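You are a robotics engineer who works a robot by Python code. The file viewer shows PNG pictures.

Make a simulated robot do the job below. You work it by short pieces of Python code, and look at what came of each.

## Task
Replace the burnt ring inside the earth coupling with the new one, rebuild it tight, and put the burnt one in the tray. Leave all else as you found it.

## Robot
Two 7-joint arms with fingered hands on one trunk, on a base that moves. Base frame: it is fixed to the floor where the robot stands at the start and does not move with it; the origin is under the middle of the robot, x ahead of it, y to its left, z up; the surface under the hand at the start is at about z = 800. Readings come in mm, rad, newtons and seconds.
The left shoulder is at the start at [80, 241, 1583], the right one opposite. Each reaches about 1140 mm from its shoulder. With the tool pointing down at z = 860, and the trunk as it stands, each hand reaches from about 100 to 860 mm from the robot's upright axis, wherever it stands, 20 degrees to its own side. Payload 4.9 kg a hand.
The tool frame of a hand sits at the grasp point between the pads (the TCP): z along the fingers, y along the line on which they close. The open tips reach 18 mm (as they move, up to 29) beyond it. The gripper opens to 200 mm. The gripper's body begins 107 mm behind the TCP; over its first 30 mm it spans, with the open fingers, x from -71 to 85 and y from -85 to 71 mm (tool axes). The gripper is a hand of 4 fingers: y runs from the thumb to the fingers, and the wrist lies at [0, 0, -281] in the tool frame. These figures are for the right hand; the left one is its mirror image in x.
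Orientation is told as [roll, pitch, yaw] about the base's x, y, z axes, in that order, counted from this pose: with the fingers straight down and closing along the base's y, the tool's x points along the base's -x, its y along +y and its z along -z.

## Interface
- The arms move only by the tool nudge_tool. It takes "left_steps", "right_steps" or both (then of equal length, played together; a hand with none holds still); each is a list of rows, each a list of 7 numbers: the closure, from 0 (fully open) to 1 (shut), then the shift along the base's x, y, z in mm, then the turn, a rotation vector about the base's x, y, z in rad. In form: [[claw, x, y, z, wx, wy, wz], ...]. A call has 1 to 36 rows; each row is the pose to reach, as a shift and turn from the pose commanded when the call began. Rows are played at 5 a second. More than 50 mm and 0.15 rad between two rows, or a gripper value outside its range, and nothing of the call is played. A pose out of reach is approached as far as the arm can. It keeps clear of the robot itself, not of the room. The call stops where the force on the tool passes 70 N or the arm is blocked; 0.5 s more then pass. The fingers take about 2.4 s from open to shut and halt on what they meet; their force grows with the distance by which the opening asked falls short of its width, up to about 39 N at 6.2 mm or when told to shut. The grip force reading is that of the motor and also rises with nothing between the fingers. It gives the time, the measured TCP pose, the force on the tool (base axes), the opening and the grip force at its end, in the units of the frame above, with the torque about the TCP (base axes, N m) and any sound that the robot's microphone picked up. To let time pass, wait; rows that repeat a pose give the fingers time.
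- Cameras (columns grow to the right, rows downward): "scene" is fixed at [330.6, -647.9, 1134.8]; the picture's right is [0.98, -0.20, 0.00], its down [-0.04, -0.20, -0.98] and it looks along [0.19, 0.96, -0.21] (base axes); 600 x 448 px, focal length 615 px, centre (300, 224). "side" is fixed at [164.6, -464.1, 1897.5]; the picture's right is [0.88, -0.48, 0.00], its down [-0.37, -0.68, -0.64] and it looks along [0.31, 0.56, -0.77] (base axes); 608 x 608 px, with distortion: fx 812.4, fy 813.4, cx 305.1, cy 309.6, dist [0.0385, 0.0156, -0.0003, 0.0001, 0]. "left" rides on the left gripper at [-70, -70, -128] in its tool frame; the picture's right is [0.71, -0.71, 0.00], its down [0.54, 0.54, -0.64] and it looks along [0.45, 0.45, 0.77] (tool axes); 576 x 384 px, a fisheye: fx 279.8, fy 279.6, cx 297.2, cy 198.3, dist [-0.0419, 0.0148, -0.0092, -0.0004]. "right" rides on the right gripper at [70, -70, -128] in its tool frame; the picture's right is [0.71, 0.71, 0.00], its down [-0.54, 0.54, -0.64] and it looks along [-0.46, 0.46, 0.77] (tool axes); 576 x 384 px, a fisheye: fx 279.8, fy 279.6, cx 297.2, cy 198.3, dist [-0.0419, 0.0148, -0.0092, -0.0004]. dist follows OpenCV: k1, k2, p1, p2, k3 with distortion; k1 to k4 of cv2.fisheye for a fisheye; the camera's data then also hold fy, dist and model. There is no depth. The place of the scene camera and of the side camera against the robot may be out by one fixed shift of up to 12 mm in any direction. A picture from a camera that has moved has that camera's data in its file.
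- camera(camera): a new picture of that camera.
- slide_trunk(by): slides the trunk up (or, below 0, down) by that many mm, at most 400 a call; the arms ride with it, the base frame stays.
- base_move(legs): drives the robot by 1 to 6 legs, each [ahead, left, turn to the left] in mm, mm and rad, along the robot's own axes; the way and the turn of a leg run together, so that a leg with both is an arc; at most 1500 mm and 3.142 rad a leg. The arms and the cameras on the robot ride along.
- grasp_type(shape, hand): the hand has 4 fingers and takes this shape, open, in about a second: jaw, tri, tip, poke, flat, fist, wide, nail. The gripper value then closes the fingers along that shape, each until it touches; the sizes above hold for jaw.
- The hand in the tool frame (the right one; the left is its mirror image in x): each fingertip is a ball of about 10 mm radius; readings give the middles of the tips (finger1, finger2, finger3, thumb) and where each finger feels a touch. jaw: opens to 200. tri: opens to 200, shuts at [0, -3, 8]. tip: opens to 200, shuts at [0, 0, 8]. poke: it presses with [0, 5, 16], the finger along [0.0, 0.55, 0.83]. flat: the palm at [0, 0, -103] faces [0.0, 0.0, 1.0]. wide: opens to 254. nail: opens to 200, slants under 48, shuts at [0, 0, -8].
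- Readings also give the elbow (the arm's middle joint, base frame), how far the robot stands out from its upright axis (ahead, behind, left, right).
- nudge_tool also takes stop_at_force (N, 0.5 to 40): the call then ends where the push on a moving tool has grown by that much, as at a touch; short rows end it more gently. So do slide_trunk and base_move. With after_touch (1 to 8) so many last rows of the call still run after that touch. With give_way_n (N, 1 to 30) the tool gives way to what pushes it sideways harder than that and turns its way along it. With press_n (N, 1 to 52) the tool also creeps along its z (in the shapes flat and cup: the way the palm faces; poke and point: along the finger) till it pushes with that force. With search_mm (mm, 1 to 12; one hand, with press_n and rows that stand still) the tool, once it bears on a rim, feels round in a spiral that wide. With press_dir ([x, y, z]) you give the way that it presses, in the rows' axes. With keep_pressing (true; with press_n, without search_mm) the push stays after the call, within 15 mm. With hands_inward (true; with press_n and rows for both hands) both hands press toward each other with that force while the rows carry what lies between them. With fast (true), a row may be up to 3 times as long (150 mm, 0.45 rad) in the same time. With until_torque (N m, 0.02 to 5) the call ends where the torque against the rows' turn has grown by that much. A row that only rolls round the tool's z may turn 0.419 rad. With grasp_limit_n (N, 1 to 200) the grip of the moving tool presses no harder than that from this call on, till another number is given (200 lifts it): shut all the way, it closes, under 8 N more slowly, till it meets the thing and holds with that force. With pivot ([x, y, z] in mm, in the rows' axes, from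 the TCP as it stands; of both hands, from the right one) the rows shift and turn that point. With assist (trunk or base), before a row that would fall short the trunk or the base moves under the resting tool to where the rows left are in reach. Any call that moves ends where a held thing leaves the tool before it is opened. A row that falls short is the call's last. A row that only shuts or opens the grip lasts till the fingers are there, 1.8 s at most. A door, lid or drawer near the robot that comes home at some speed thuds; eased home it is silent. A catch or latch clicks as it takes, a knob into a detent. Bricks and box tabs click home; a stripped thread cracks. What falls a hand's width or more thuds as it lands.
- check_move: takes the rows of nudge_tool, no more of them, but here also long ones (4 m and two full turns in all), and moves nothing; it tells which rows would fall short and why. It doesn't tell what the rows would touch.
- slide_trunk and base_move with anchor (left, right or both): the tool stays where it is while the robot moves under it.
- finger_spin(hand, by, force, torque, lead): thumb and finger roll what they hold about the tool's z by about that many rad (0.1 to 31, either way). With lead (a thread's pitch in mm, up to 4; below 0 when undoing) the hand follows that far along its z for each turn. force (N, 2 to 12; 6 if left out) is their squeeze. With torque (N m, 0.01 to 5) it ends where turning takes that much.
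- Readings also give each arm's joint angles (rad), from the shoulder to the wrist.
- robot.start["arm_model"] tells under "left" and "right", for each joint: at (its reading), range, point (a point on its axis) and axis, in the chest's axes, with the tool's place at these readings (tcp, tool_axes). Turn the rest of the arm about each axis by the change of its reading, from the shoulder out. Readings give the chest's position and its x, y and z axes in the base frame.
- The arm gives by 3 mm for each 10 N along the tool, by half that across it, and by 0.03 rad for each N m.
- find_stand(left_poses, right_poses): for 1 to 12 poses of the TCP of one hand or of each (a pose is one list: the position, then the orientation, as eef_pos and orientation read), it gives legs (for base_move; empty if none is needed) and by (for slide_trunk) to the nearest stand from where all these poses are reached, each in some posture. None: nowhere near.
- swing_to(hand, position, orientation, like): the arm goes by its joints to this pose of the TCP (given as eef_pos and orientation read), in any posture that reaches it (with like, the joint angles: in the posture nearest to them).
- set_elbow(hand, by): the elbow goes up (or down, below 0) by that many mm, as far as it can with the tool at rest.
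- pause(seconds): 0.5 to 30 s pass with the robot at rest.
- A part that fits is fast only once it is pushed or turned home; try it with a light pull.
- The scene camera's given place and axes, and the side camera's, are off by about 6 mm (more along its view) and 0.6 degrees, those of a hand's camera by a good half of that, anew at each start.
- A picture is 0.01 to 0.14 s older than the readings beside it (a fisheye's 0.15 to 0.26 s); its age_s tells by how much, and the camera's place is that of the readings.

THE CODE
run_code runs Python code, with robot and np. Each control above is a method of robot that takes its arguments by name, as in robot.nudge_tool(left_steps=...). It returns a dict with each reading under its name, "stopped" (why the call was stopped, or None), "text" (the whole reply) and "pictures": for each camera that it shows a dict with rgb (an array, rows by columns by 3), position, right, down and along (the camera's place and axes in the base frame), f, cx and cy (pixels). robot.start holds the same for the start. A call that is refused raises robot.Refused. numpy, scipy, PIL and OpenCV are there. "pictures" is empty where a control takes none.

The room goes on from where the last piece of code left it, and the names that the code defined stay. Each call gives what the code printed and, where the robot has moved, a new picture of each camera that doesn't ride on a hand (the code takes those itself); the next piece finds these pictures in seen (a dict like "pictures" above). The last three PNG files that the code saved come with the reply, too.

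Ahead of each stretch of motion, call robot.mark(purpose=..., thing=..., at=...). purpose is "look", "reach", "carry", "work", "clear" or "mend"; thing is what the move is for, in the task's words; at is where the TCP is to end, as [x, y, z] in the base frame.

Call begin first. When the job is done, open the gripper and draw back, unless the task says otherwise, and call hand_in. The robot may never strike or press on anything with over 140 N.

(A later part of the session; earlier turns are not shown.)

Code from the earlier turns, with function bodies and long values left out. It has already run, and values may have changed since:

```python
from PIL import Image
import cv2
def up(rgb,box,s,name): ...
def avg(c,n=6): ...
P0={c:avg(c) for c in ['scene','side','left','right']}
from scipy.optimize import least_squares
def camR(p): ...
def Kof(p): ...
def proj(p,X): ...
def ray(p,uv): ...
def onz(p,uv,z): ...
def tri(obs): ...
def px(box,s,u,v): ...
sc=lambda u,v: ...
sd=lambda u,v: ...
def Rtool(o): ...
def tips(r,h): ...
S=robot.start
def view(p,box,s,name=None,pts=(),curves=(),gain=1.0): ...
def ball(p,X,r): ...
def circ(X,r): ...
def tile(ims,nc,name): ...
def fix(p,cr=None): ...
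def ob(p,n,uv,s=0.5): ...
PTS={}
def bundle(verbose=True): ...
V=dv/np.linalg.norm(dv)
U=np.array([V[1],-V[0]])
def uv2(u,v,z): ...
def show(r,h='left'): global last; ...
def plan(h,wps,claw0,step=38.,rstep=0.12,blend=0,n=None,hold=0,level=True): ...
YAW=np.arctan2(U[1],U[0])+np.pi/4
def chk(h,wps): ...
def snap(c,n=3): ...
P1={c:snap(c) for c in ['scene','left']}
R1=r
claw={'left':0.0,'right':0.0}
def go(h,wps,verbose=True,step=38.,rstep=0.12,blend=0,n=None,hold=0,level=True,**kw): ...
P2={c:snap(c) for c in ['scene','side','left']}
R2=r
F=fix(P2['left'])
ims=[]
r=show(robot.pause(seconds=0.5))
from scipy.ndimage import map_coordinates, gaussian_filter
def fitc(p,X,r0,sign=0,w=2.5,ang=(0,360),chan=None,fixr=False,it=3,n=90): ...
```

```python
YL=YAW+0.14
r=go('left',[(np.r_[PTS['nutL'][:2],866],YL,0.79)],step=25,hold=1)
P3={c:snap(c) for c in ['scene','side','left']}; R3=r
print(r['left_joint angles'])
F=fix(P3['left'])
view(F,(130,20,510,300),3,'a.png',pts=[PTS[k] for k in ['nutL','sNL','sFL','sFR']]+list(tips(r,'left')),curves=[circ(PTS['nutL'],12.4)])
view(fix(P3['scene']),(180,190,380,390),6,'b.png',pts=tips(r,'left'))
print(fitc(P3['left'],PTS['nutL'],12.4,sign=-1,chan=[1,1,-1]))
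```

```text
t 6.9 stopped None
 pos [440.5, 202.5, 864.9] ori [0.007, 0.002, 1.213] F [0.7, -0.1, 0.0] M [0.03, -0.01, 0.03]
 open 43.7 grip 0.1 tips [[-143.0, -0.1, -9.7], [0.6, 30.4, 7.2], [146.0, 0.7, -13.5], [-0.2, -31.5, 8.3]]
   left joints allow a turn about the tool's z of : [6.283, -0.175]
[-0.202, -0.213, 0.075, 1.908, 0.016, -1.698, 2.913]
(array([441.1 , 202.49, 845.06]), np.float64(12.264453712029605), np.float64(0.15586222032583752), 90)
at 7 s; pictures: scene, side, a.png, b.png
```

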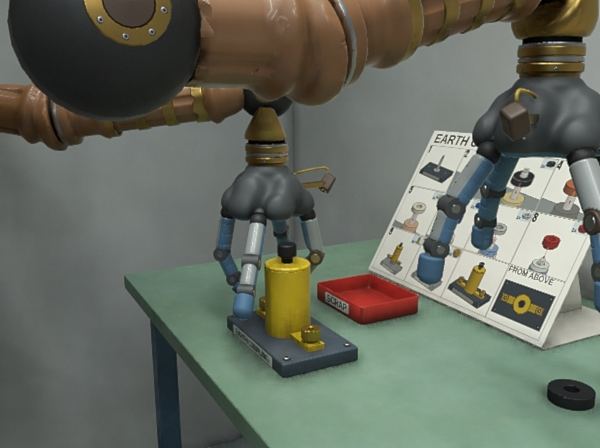

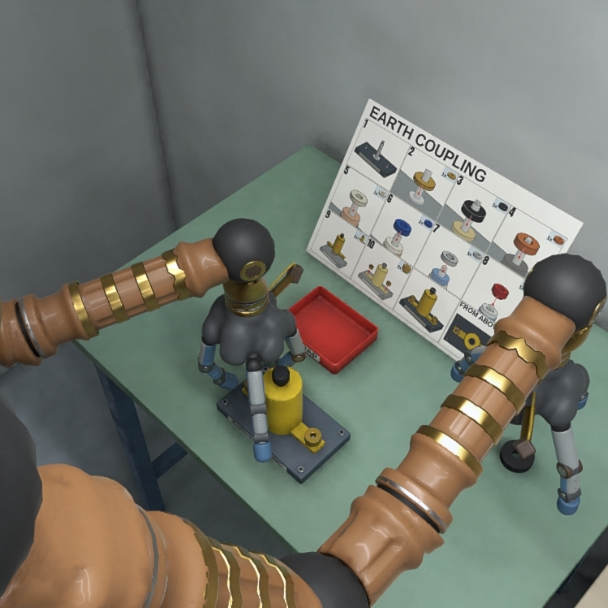

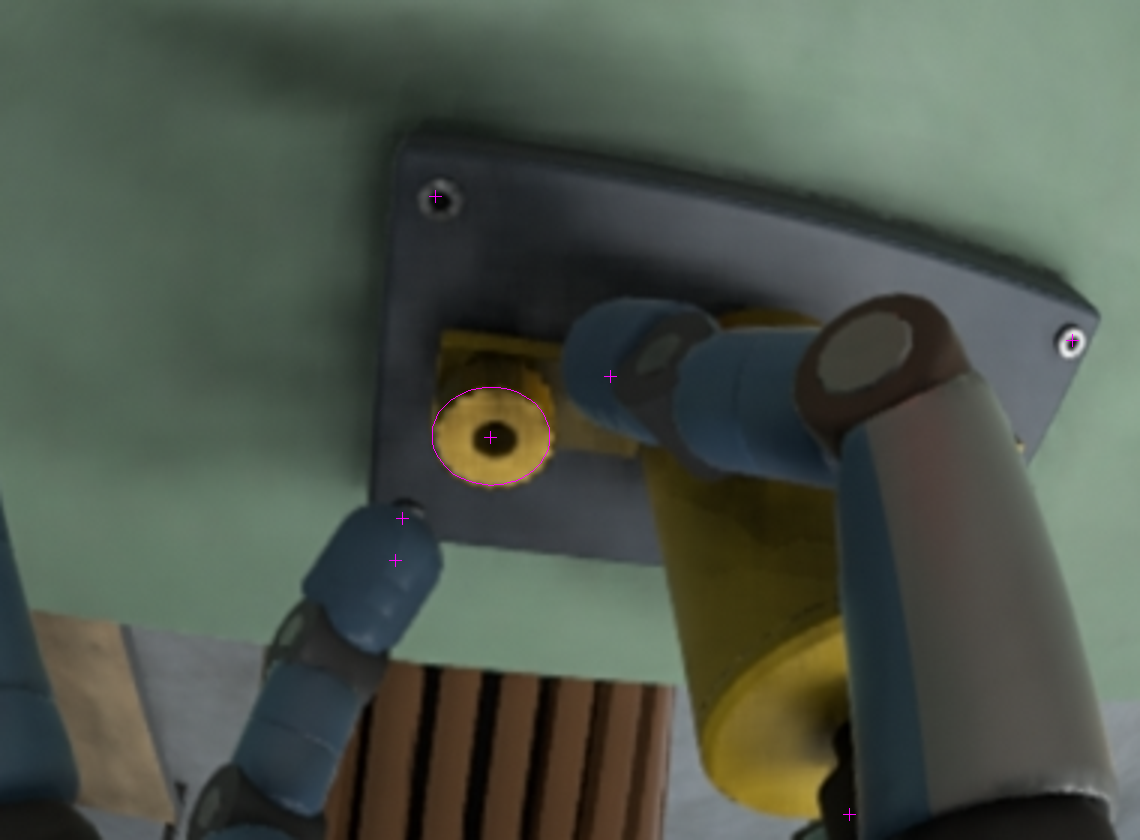

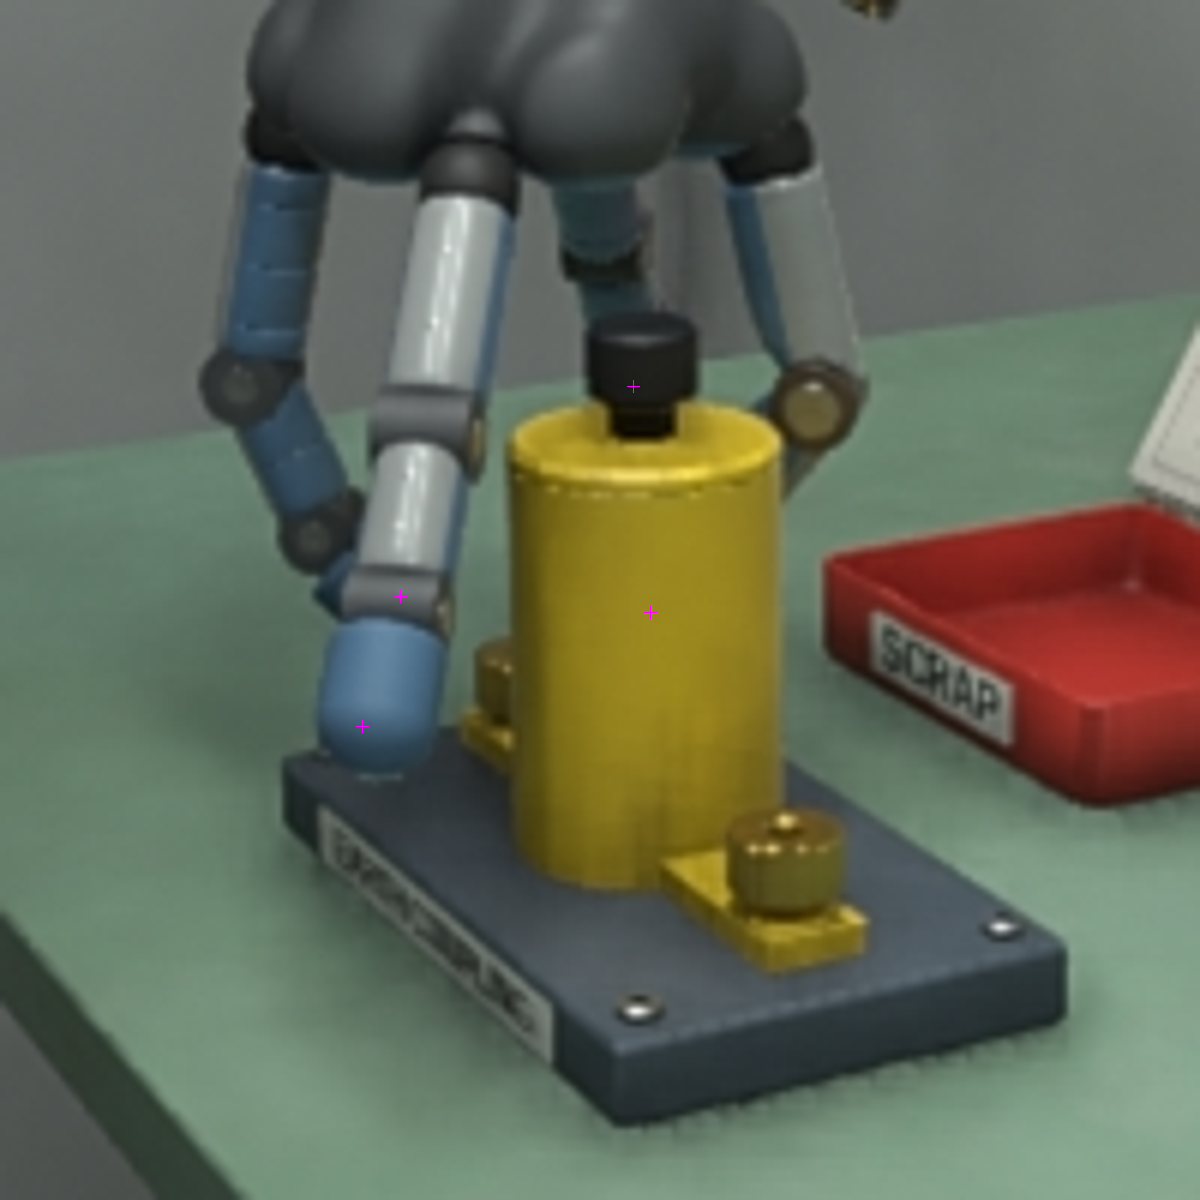

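```python
def obc(p,n,r0,s=0.25,**kw):
    X,r,e,k=fitc(p,PTS[n],r0,**kw); print(n,X,round(r,2),round(e,2),k); ob(p,n,proj(fix(p),X)[0],s); return X
obc(P3['left'],'nutL',12.3,sign=-1,chan=[1,1,-1])
ob(P3['left'],'sFL',px((130,20),3,440,200),.35); ob(P3['left'],'sFR',px((130,20),3,1071,342),.35)
bundle()
ims=[]
for p,rr,idx in [(P0['left'],S,[0,1,2,3]),(P3['left'],R3,[0,1,3])]:
    TT=tips(rr,'left')
    for i in idx:
        X=TT[i]; F=fix(p); u,v=np.round(proj(F,X)[0]).astype(int)
        ims.append(view(F,(u-40,v-40,u+40,v+40),4,pts=[X],curves=[ball(F,X,10),ball(F,X,12)],gain=1.3))
tile(ims,4,'a.png')
```

```text
nutL [441.1  202.49 845.06] 12.26 0.16 90
scene [-3.18 -3.95 -2.32] [-1.38 -9.48  6.64] sd [2.15 1.91 2.76 2.06 2.32 3.26]
side [-0.17 -2.23  0.75] [-1.25  2.01 -1.27] sd [4.64 4.46 2.34 3.57 3.72 2.26]
left [-0.12 -2.39  1.21] [-5.75  5.97  2.99] sd [0.85 1.17 1.01 2.64 3.13 2.49]
right [ 0.67 -0.27  0.02] [0.35 0.88 0.19] sd [1.78 2.4  2.5  4.92 4.46 4.98]
ctop [459.69 139.65 914.18] sd [0.66 0.92 1.  ] [('sc', [-0.1, 0.2]), ('si', [0.1, -0.3])]
knob [459.66 139.64 940.09] sd [0.67 0.94 0.97] [('sc', [-0.1, 0.1]), ('si', [0.1, -0.1])]
new [738.86 -88.58 815.89] sd [3.   3.76 2.61] [('sc', [0.0, -0.0]), ('ri', [0.0, -0.0])]
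nutL [441.19 203.24 845.24] sd [0.78 0.88 1.04] [('si', [0.1, -0.2]), ('le', [-0.3, 0.2]), ('le', [0.2, -0.1]), ('le', [-0.1, 0.1])]
nutR [478.49  76.3  845.29] sd [0.78 1.12 1.04] [('sc', [-0.2, 0.2]), ('si', [0.1, -0.0])]
sFL [477.92 232.46 821.42] sd [0.75 0.84 0.99] [('si', [0.2, 0.3]), ('le', [0.2, 0.1]), ('le', [-0.3, -0.2])]
sFR [524.92  71.1  821.42] sd [0.7  0.81 0.96] [('sc', [-0.0, -0.1]), ('si', [0.1, 0.9]), ('le', [-0.2, 0.0]), ('le', [0.3, -0.1])]
sNL [393.37 207.97 821.36] sd [0.81 1.01 0.99] [('sc', [0.1, -0.2]), ('si', [-0.3, -0.1]), ('le', [0.1, -0.0])]
sNR [441.78  47.09 821.39] sd [0.87 1.09 0.97] [('sc', [-0.1, -0.4]), ('si', [0.2, 0.1])]
at 7 s; pictures: a.png
```

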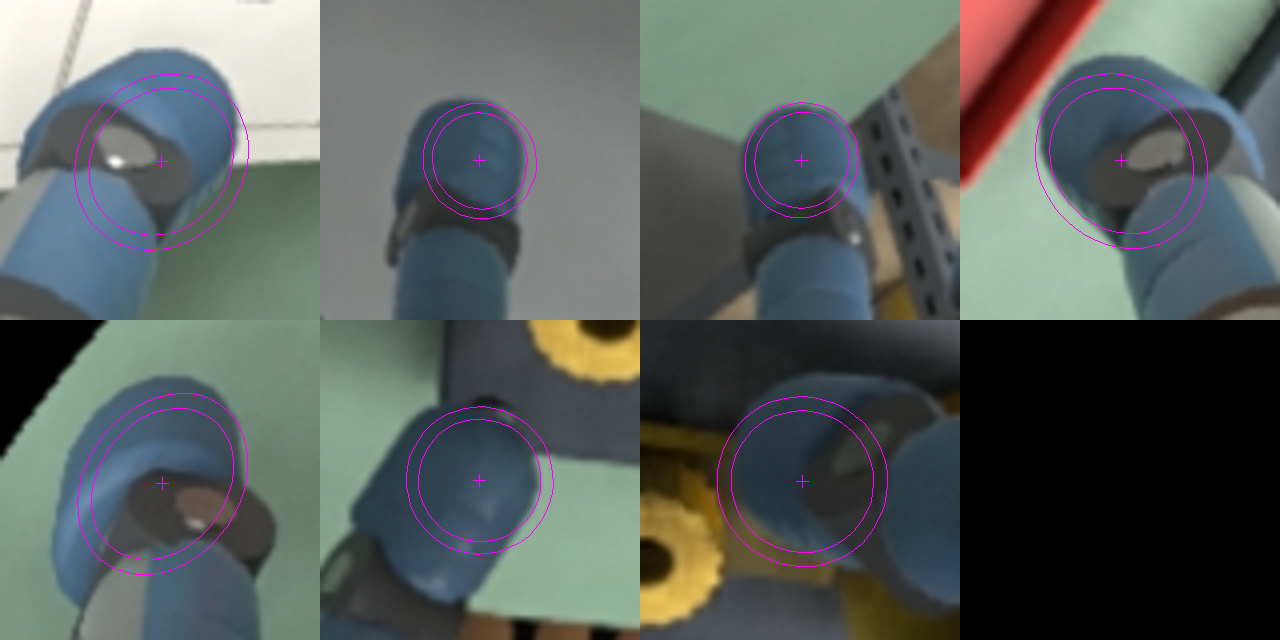

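```python
r=go('left',[(np.r_[PTS['nutL'][:2],846],YL,0.83)],step=10,hold=1)
P4=snap('left'); R4=r
print(fitc(P4,PTS['nutL'],12.3,sign=-1,chan=[1,1,-1]))
robot.mark(purpose='work',thing='left thumb nut: unscrew',at=[float(x) for x in np.r_[PTS['nutL'][:2],848]])
r=show(robot.finger_spin(hand='left',by=-6.28,force=8,lead=-1.5)); print(r['text'])
P5={c:snap(c) for c in ['scene','left']}; R5=r
tile([view(fix(p),(220,110,380,270),4,pts=[PTS['nutL']],curves=[circ(PTS['nutL'],12.3)],gain=1.3) for p in (P4,P5['left'])],2,'a.png')
tile([view(fix(p),(235,275,295,335),10,pts=[PTS['nutL']],gain=1.3) for p in (P0['scene'],P5['scene'])],2,'b.png')
```

```text
t 8.4 stopped None
 pos [440.2, 203.3, 846.8] ori [0.001, 0.001, 1.223] F [-4.5, 1.5, 4.1] M [0.02, 0.06, -0.03]
 open 35.9 grip 13.9 tips [[-131.6, -0.1, -2.0], [-0.2, 19.8, 4.0], [136.1, -0.1, -4.1], [0.4, -19.1, 3.8]]
   left_touch : [None, [0.5, 13.9, 3.7], None, [-0.9, -11.7, 4.0]]
   left joints allow a turn about the tool's z of : [6.283, -0.175]
(array([441.52, 203.48, 845.24]), np.float64(12.539255258762477), np.float64(0.39370282235367604), 90)
t 35.5 stopped the arm has no room for the strokes
 pos [445.6, 212.0, 848.4] ori [0.006, 0.016, 1.195] F [0.2, 1.5, -0.1] M [0.04, 0.0, 0.02]
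 open 16.8 grip 7.5 tips [[-115.0, 0.8, 6.2], [-0.7, 17.6, 8.6], [115.3, -0.2, 7.2], [-0.1, -16.1, 7.2]]
   left_touch : [None, [2.9, 11.0, 8.5], None, [5.8, -9.4, 7.1]]
   fingers rolled : -0.052
   strokes : 3
t: 35.5
left_eef_pos: [445.6, 212.0, 848.4]
left_orientation: [0.006, 0.016, 1.195]
left_contact_force: [0.2, 1.5, -0.1]
left_moment: [0.04, 0.0, 0.02]
left_opening: 16.8
left_finger_force: 7.5
left_shape: tip
left_fingertips: [[-115.0, 0.8, 6.2], [-0.7, 17.6, 8.6], [115.3, -0.2, 7.2], [-0.1, -16.1, 7.2]]
left_touch: [-, [2.9, 11.0, 8.5], -, [5.8, -9.4, 7.1]]
left_joint angles: [-0.101, -0.204, 0.023, 1.861, 0.016, -1.663, 2.847]
left_elbow: [30.1, 246.8, 1136.9]
right_eef_pos: [667.6, -110.8, 977.1]
right_orientation: [-0.001, 0.001, 0.0]
right_contact_force: [-0.1, -0.1, -0.5]
right_moment: [0.0, 0.01, 0.0]
right_opening: 199.9
right_finger_force: 0.1
right_shape: jaw
right_fingertips: [[108.9, -0.9, 7.9], [-0.1, 108.9, 7.4], [-109.0, 0.5, 6.7], [0.2, -109.5, 7.8]]
right_joint angles: [0.155, 0.384, -0.504, 1.52, 0.188, -1.855, -1.199]
right_elbow: [284.4, -252.8, 1182.3]
trunk travel left (down, up): [-601.0, 239.0]
robot x, y, heading: [0.8, -2.3, -0.005]
stands out: [788.0, 300.0, 333.0, 330.0]
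chest position: [4.3, 1.0, 1582.2]
chest axes: [[1.0, 0.0, -0.0032], [0.0, 1.0, -0.0005], [0.0032, 0.0005, 1.0]]
fingers rolled: -0.052
strokes: 3
stopped: the arm has no room for the strokes
at 36 s; pictures: scene, side, a.png, b.png
```

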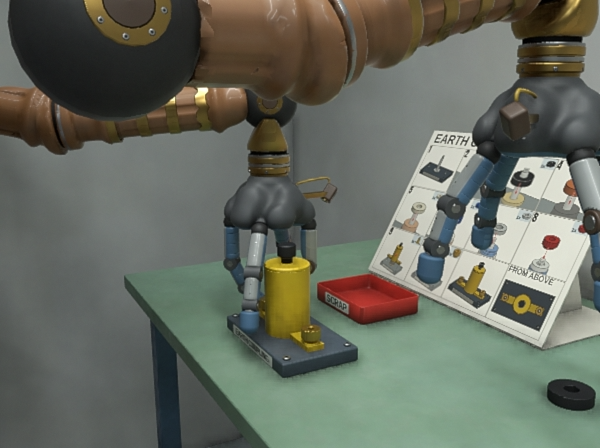

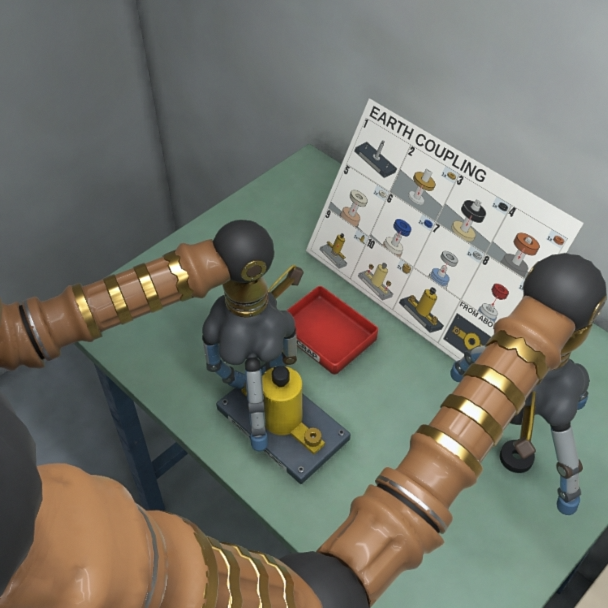

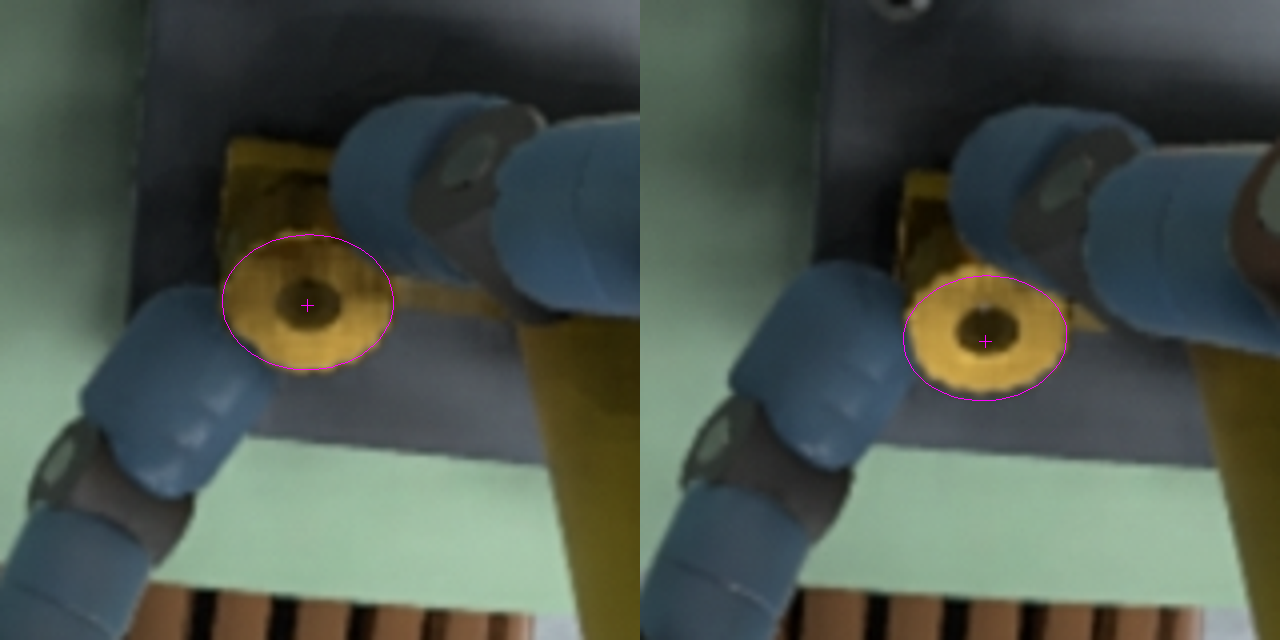

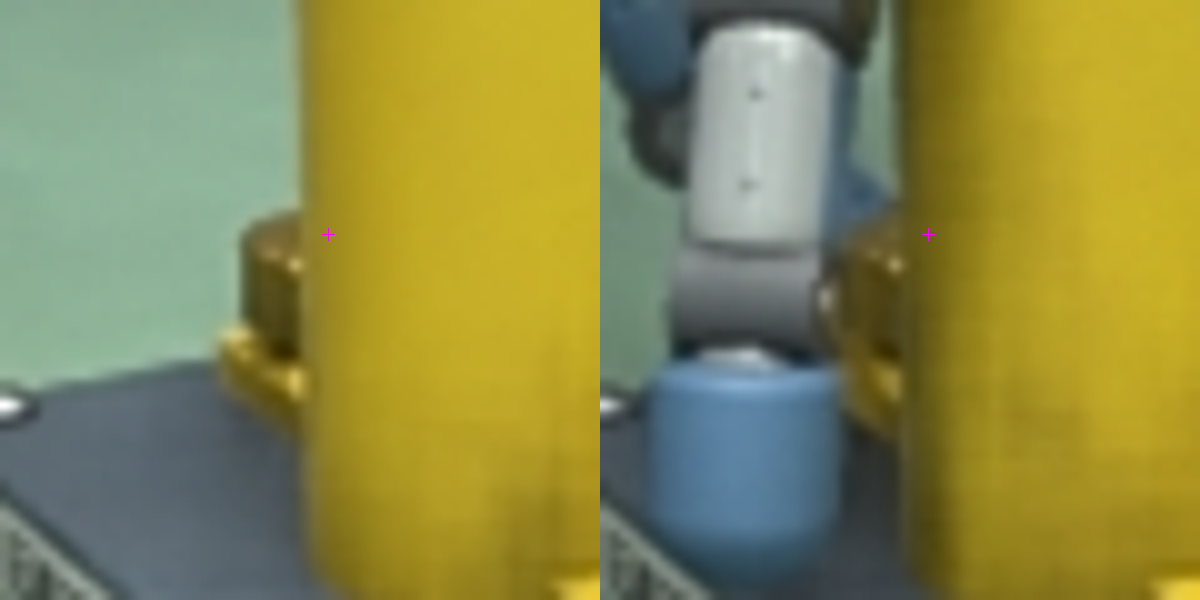

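```python
P6={c:snap(c) for c in ['scene','side','left']}
def inplane(p,uv,rr,axis,h='left'):
    F=fix(p); Rt=Rtool(rr[h+'_orientation']); o=Rt.T@(F['position']-rr[h+'_eef_pos']); d=Rt.T@ray(F,uv)
    return o-d*o[axis]/d[axis]
for nm,uv in [('base',(722,303)),('pip',(842,424)),('dip',(906,513)),('tip',(940,560)),('pip3',(286,430)),('dip3',(212,523)),('tip3',(166,578))]:
    print(nm,inplane(P1['scene'],px((230,40),5,*uv),R1,1))
for nm,uv in [('base',(780,148)),('pip',(815,400)),('base2',(287,140)),('pip2',(247,380)),('dip2',(320,527))]:
    print(nm,inplane(P3['scene'],px((180,190),6,*uv),R3,0))
view(fix(P6['scene']),(200,170,380,390),6,'a.png',pts=tips(R5,'left'))
view(fix(P6['left']),(0,0,576,384),2,'b.png',pts=[PTS[k] for k in ['nutL','sNL','sFL','sFR']],gain=1.3)
tile([view(fix(p),(200,330,360,490),4) for p in (P0['side'],P6['side'])],2,'c.png')
```

```text
base [ -57.84    0.   -105.29]
pip [-103.78    0.    -61.99]
dip [-129.17    0.    -29.46]
tip [-142.86    0.    -12.  ]
pip3 [ 99.98   0.   -63.37]
dip3 [126.61   0.   -31.69]
tip3 [143.19   0.   -12.94]
base [   0.    -62.8  -107.36]
pip [  0.   -71.31 -46.81]
base2 [   0.     56.41 -105.57]
pip2 [  0.    68.06 -45.81]
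dip2 [ 0.   50.65 -9.46]
at 36 s; pictures: a.png, b.png, c.png
```

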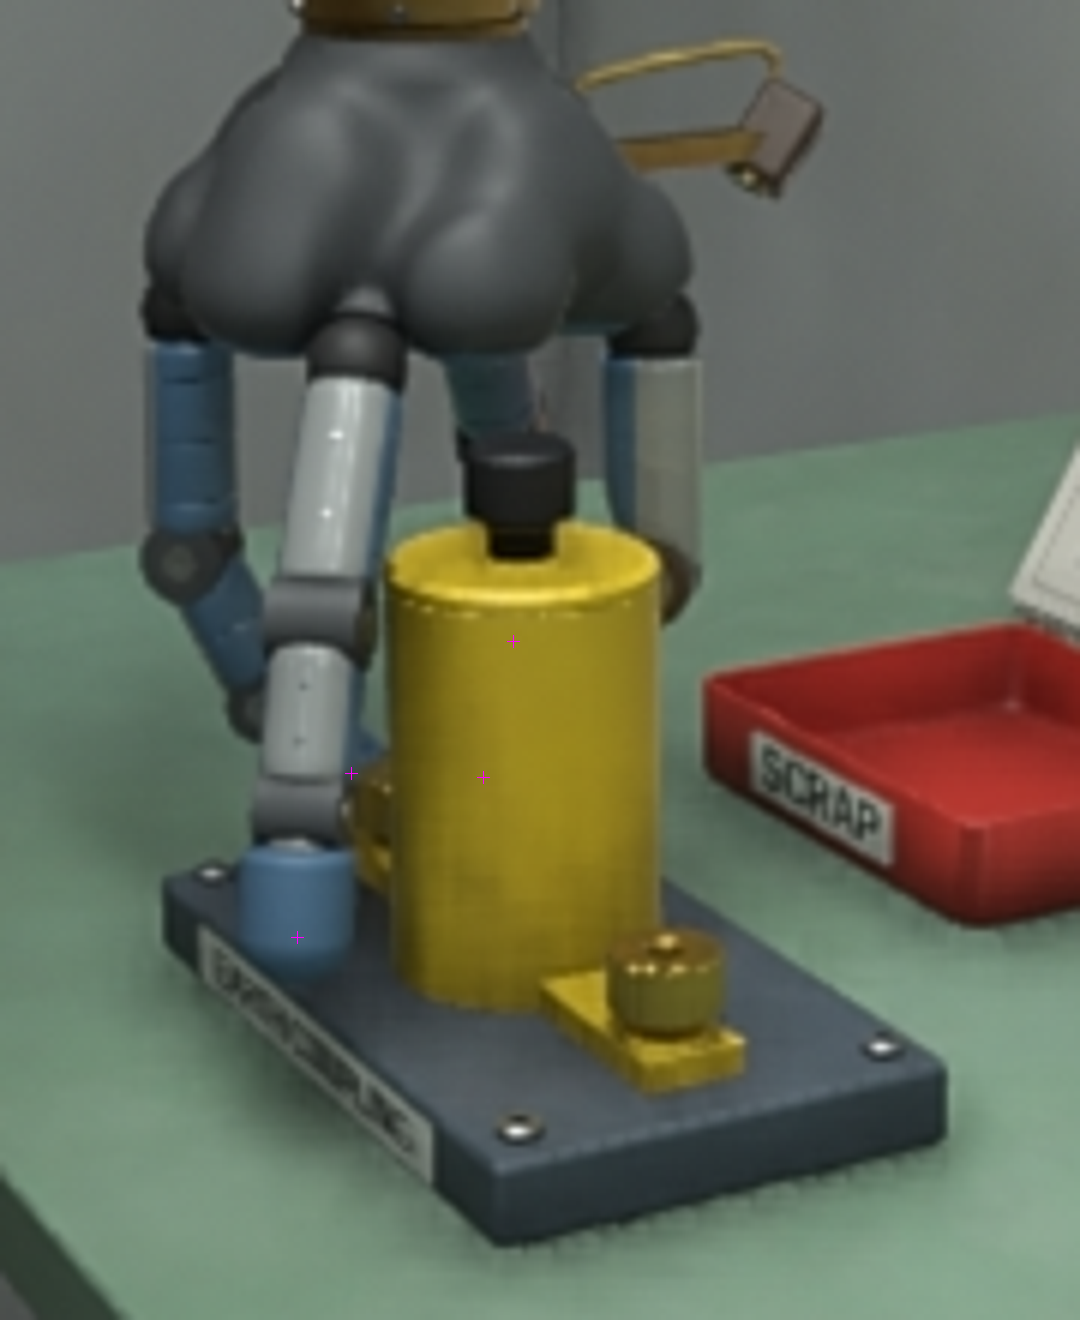

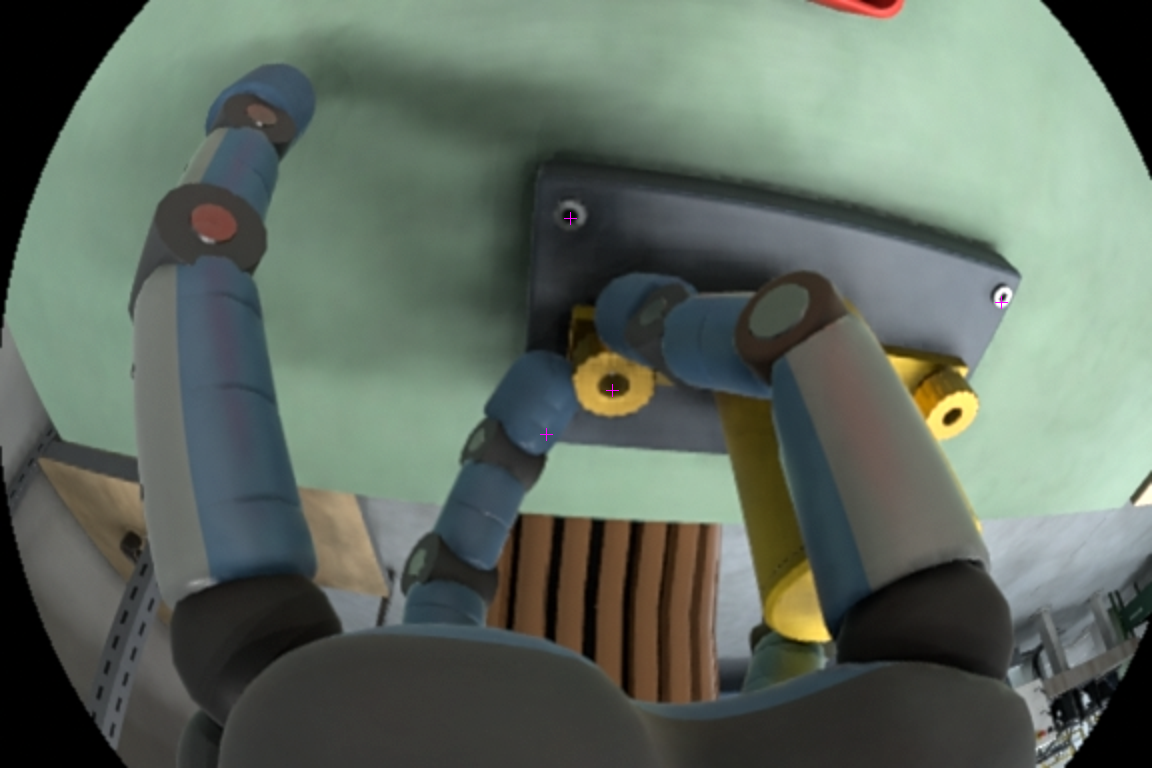

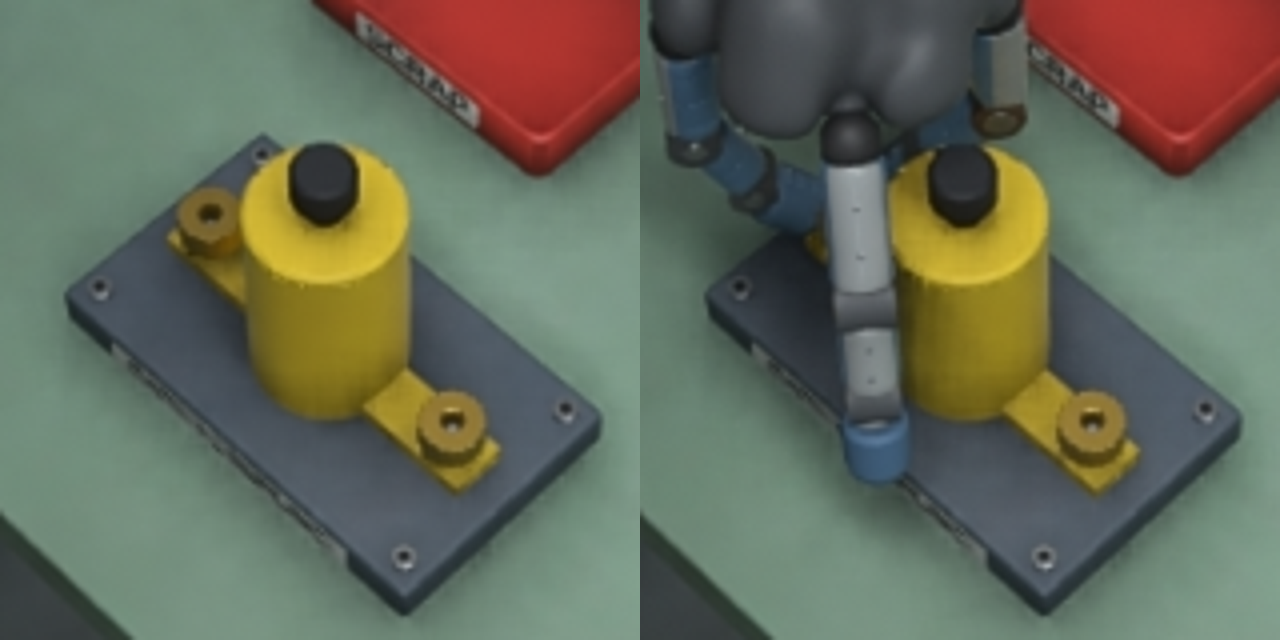

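```python
NL=PTS['nutL'][:2].copy()
robot.mark(purpose='mend',thing='left thumb nut: recentre the pinch',at=[float(NL[0]),float(NL[1]),846.0])
claw['left']=0.82
rows=plan('left',[(np.r_[NL,846],YAW-0.04,0.82)],0.82,n=5,hold=3)
rows=[[0.82,0,0,0,0,0,0]]*2+rows
r=show(robot.nudge_tool(left_steps=rows,stop_at_force=15)); print(r['left_joint angles'])
P7=snap('left'); R7=r
print(fitc(P7,PTS['nutL'],12.3,sign=-1,chan=[1,1,-1]))
view(fix(P7),(130,20,530,300),3,'a.png',pts=[PTS[k] for k in ['nutL','sNL','sFL','sFR']]+list(tips(r,'left')),curves=[circ(PTS['nutL'],12.4)],gain=1.3)
```

```text
t 38.5 stopped None
 pos [439.2, 203.1, 846.6] ori [-0.004, -0.002, 1.039] F [-0.5, -0.2, -0.4] M [0.0, 0.02, -0.03]
 open 36.1 grip 0.1 tips [[-145.5, 0.2, -13.8], [0.3, 28.5, 7.8], [146.1, -0.1, -13.7], [-0.7, -28.3, 7.8]]
   left_mean force : [0.02, 0.04, -0.24]
   right_mean force : [0.25, -0.17, 0.11]
   left joints allow a turn about the tool's z of : [6.283, -0.349]
[-0.129, -0.218, 0.017, 1.871, 0.005, -1.646, 2.721]
(array([441.06, 202.79, 845.24]), np.float64(12.668095444084312), np.float64(0.2370937855825499), 90)
at 39 s; pictures: scene, side, a.png
```

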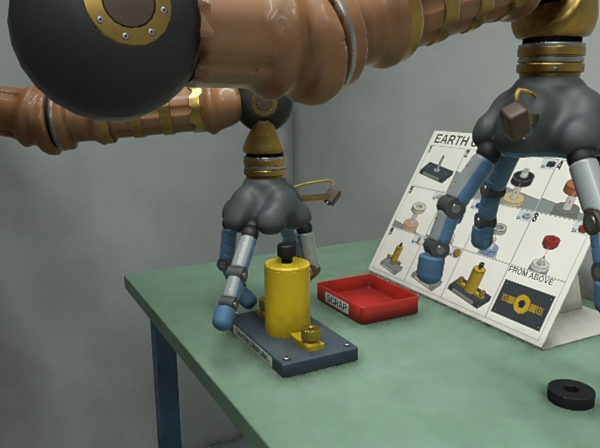

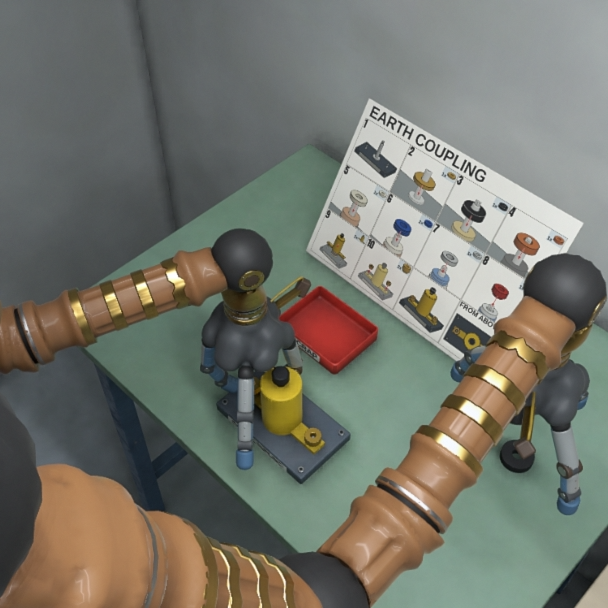

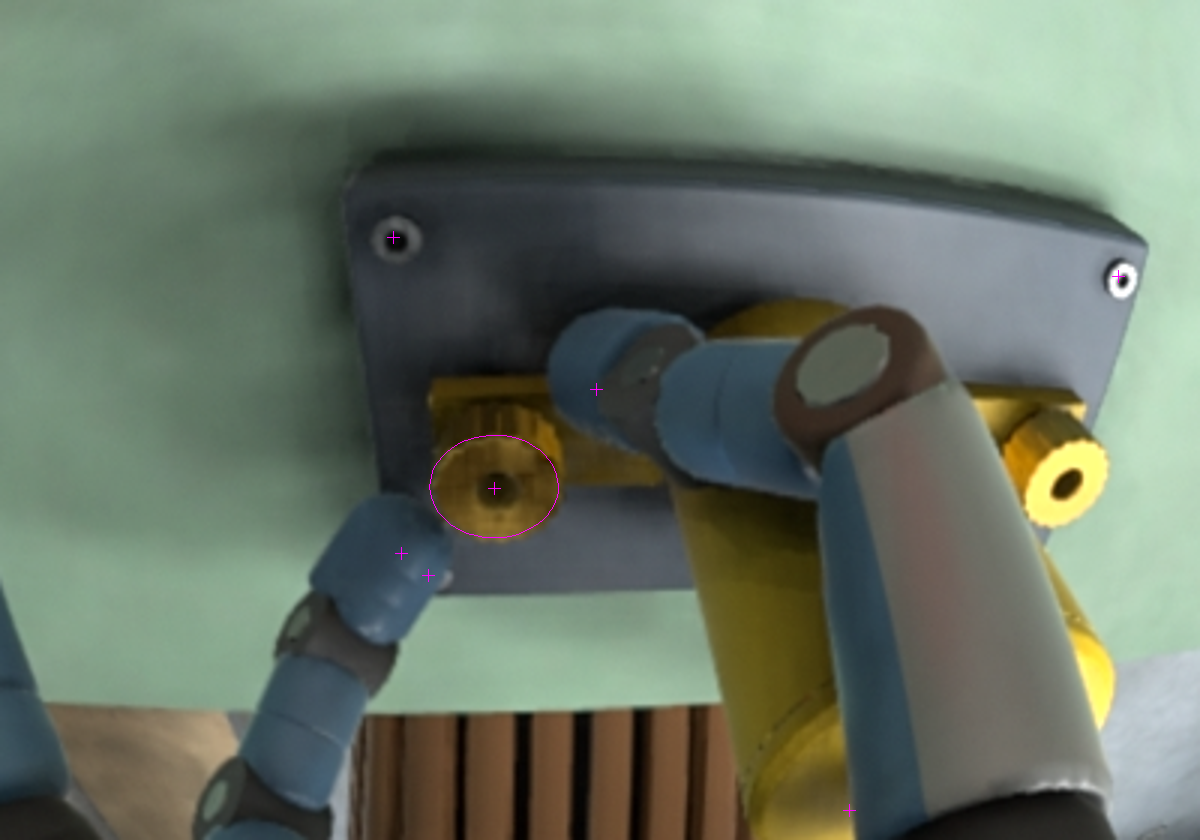

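```python
robot.mark(purpose='work',thing='left thumb nut: crack it loose',at=[float(NL[0]),float(NL[1]),846.0])
r=show(robot.nudge_tool(left_steps=[[0.84,1.5,0,0,0,0,0]]+[[1.0,1.5,0,0,0,0,0]]*4,grasp_limit_n=20)); claw['left']=1.0
P8=snap('left'); R8=r
view(fix(P8),(130,20,530,300),3,'a.png',pts=list(tips(r,'left')),curves=[circ(PTS['nutL'],12.4)],gain=1.3)
```

```text
t 40.9 stopped None
 pos [442.5, 202.9, 847.4] ori [-0.007, -0.002, 1.044] F [4.1, 1.8, 1.2] M [0.0, -0.17, 0.15]
 open 24.3 grip 20.0 tips [[-117.0, 0.0, 6.3], [-0.1, 21.6, 6.3], [117.5, -0.9, 5.1], [0.3, -17.0, 8.6]]
   left_mean force : [2.99, 0.97, 0.04]
   left_touch : [None, [0.0, 14.9, 5.9], None, [4.1, -14.0, 12.5]]
   right_mean force : [-0.05, 0.12, -0.02]
   left joints allow a turn about the tool's z of : [6.283, -0.349]
at 41 s; pictures: scene, side, a.png
```

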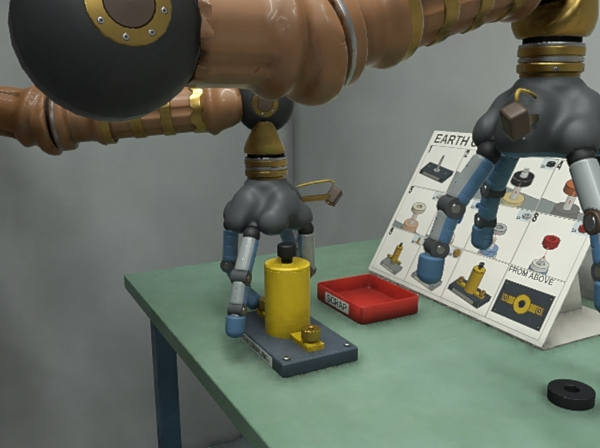

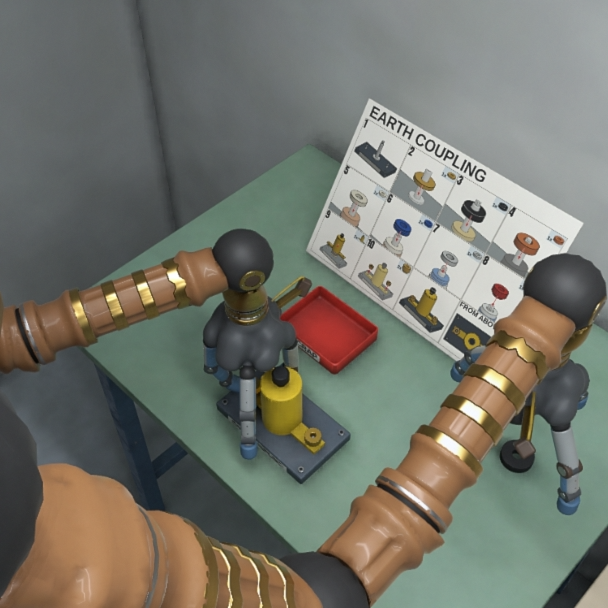

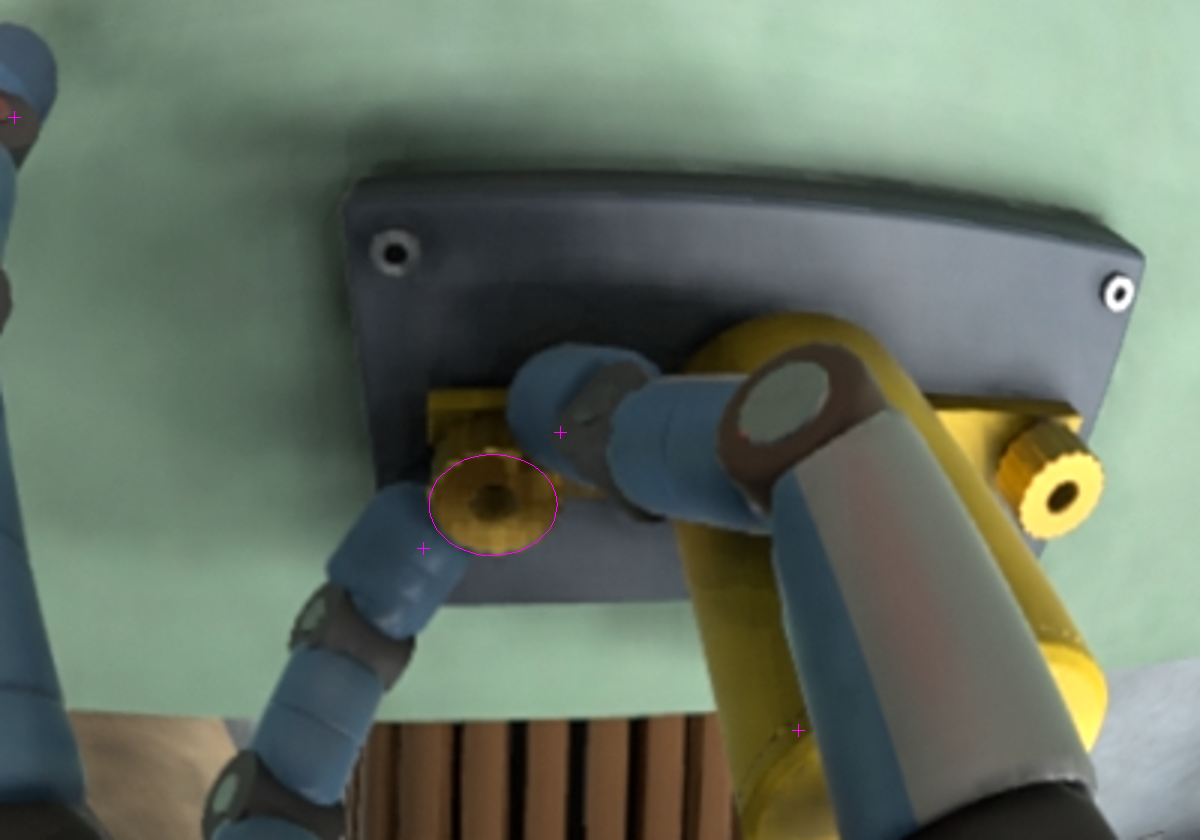

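```python
print(tri([(fix(P0['scene']),px((210,225),7,688,850)),(fix(P0['side']),px((205,350),7,765,710))]))
print(tri([(fix(P0['scene']),px((210,225),7,803,828)),(fix(P0['side']),px((205,350),7,840,645))]))
rows=[[1.0,0,0,0.4*k,0,0,0.06*k] for k in (1,2,3)]; rows+=[rows[-1]]*3
r=show(robot.nudge_tool(left_steps=rows))
P9=snap('left'); R9=r
def topview(p,X,half=20,s=12,gain=1.3):
    F=fix(p); g=np.arange(-half,half,1/s); uu,vv=np.meshgrid(g,g)
    Pw=np.array(X)+(-uu.ravel())[:,None]*np.r_[V,0]+(-vv.ravel())[:,None]*np.r_[U,0]
    m=proj(F,Pw).reshape(len(g),len(g),2).astype(np.float32)
    return Image.fromarray(np.clip(cv2.remap(p['rgb'],m[...,0],m[...,1],cv2.INTER_CUBIC)*gain,0,255).astype(np.uint8))
tile([topview(p,PTS['nutL'],gain=1.6) for p in (P3['left'],P6['left'],P8,P9)],2,'a.png')
```

```text
(array([471.96,  60.91, 827.3 ]), [array([-0.1,  0. ]), array([ 0.1, -0. ])])
(array([494.26,  67.1 , 826.87]), [array([-0.3,  0.1]), array([ 0.3, -0.1])])
t 42.2 stopped None
 pos [443.0, 200.5, 845.7] ori [-0.009, 0.001, 1.215] F [1.6, -2.1, -1.2] M [-0.02, -0.01, -0.02]
 open 23.6 grip 20.2 tips [[-115.3, -0.4, 7.0], [-1.2, 21.6, 5.6], [117.3, 0.6, 5.3], [0.3, -16.8, 6.5]]
   left_mean force : [1.68, -2.0, -1.53]
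   left_touch : [None, [-1.8, 14.7, 5.2], None, [-0.3, -10.1, 7.2]]
   right_mean force : [-0.01, -0.16, -0.04]
   left joints allow a turn about the tool's z of : [6.283, -0.175]
at 42 s; pictures: scene, side, a.png
```

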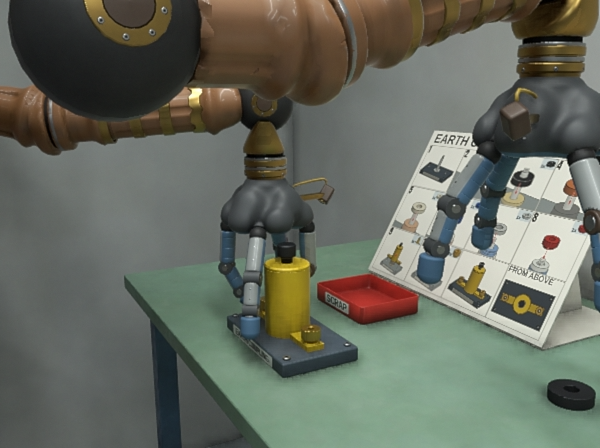

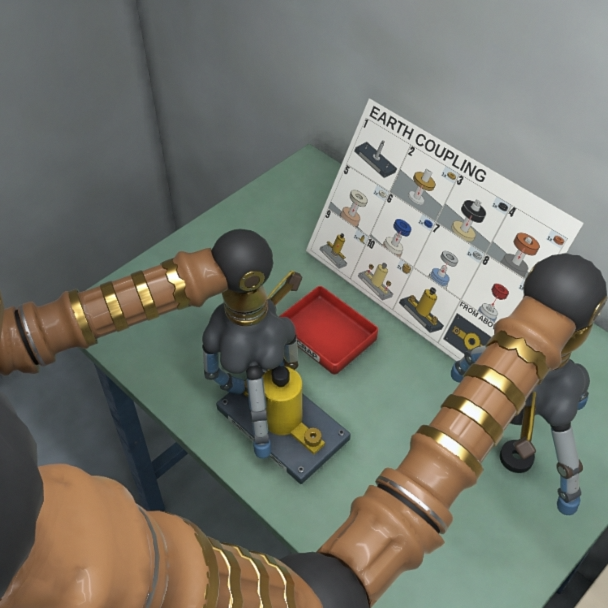

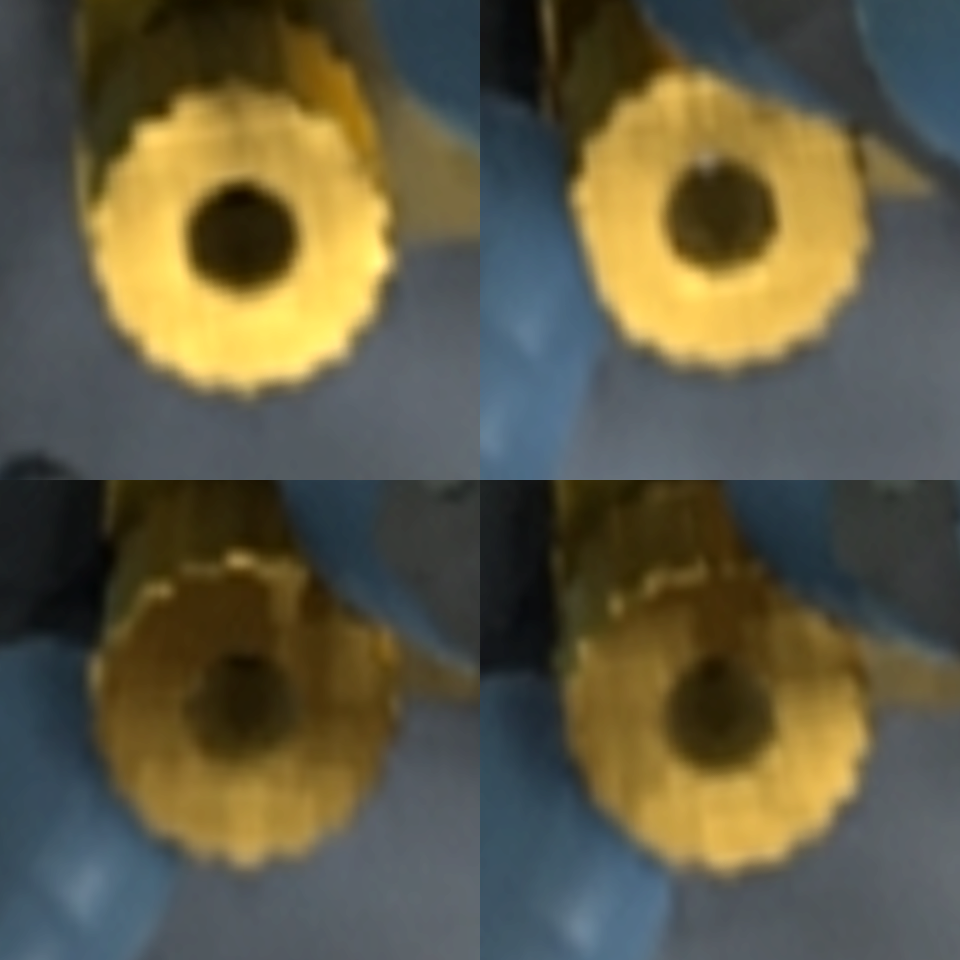

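```python
CMD={'left':np.array([440.7,203.1,847.8,1.219])}
def rowsto(h,poses):
    """poses: (x,y,z,yaw,claw) absolute, against the tracked commanded pose"""
    c=CMD[h]; return [[float(p[4]),float(p[0]-c[0]),float(p[1]-c[1]),float(p[2]-c[2]),0.,0.,float(p[3]-c[3])] for p in poses]
def play(h,poses,**kw):
    r=robot.nudge_tool(**{h+'_steps':rowsto(h,poses)},**kw); claw[h]=float(poses[-1][4])
    if r['stopped'] is None and not ('press_n' in kw or 'give_way_n' in kw): CMD[h]=np.array(poses[-1][:4],float)
    else: CMD[h]=np.r_[r[h+'_eef_pos'],r[h+'_orientation'][2]]
    show(r,h); print(' cmd',CMD[h],'err',np.array(r[h+'_eef_pos'])-CMD[h][:3]); return r
def tp(N,yaw,x,y,z,cl):
    Xt=-np.array([np.cos(yaw),np.sin(yaw)]);Yt=np.array([-np.sin(yaw),np.cos(yaw)]); q=N+x*Xt+y*Yt
    return [q[0],q[1],z,yaw,cl]
def roll_pose(N,yaw,finger,phi,i,z,cl):
    t=(1-cl)*100+10.2; rho=19.2+2.0*min(1,abs(phi)/0.7)**2-i
    y=t-rho*np.cos(phi)
    return tp(N,yaw,rho*np.sin(phi),y if finger=='thumb' else -y,z,cl)
robot.mark(purpose='work',thing='left thumb nut: roll it off the stud',at=[float(NL[0]),float(NL[1]),850.0])
yw=1.21
a=tp(NL,yw,2,0,848.5,0.86); b=roll_pose(NL,yw,'thumb',0.28,3.5,849,0.86)
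r=play('left',[tp(NL,yw,0,0,848,0.86),a,tp(NL,yw,4.5,4,849,0.86),b,b,b,b])
P10=snap('left')
def rel(r,N,h='left'):
    Rt=Rtool(r[h+'_orientation']); print(' nut in tool',(Rt.T@(np.r_[N,r[h+'_eef_pos'][2]]-r[h+'_eef_pos']))[:2],'F tool',Rt.T@np.array(r.get(h+'_mean force',r[h+'_contact_force'])))
rel(r,NL)
```

```text
t 44.1 stopped None
 pos [436.1, 201.0, 851.9] ori [-0.014, -0.001, 1.209] F [8.0, -2.1, 1.4] M [-0.05, -0.07, 0.02]
 open 24.9 grip 0.1 tips [[-117.0, 0.1, 6.5], [-1.5, 20.9, 6.4], [117.4, 0.0, 5.0], [0.3, -21.9, 9.0]]
   left_mean force : [6.02, -0.89, 1.09]
   left_touch : [None, None, None, [0.5, -14.3, 8.9]]
   right_mean force : [0.0, 0.04, 0.12]
   left joints allow a turn about the tool's z of : [6.283, -0.175]
 cmd [431.39 202.21 849.     1.21] err [ 4.71 -1.21  2.9 ]
 nut in tool [-3.9  -3.97] F tool [-1.3  -5.96 -1.01]
at 44 s; pictures: scene, side
```

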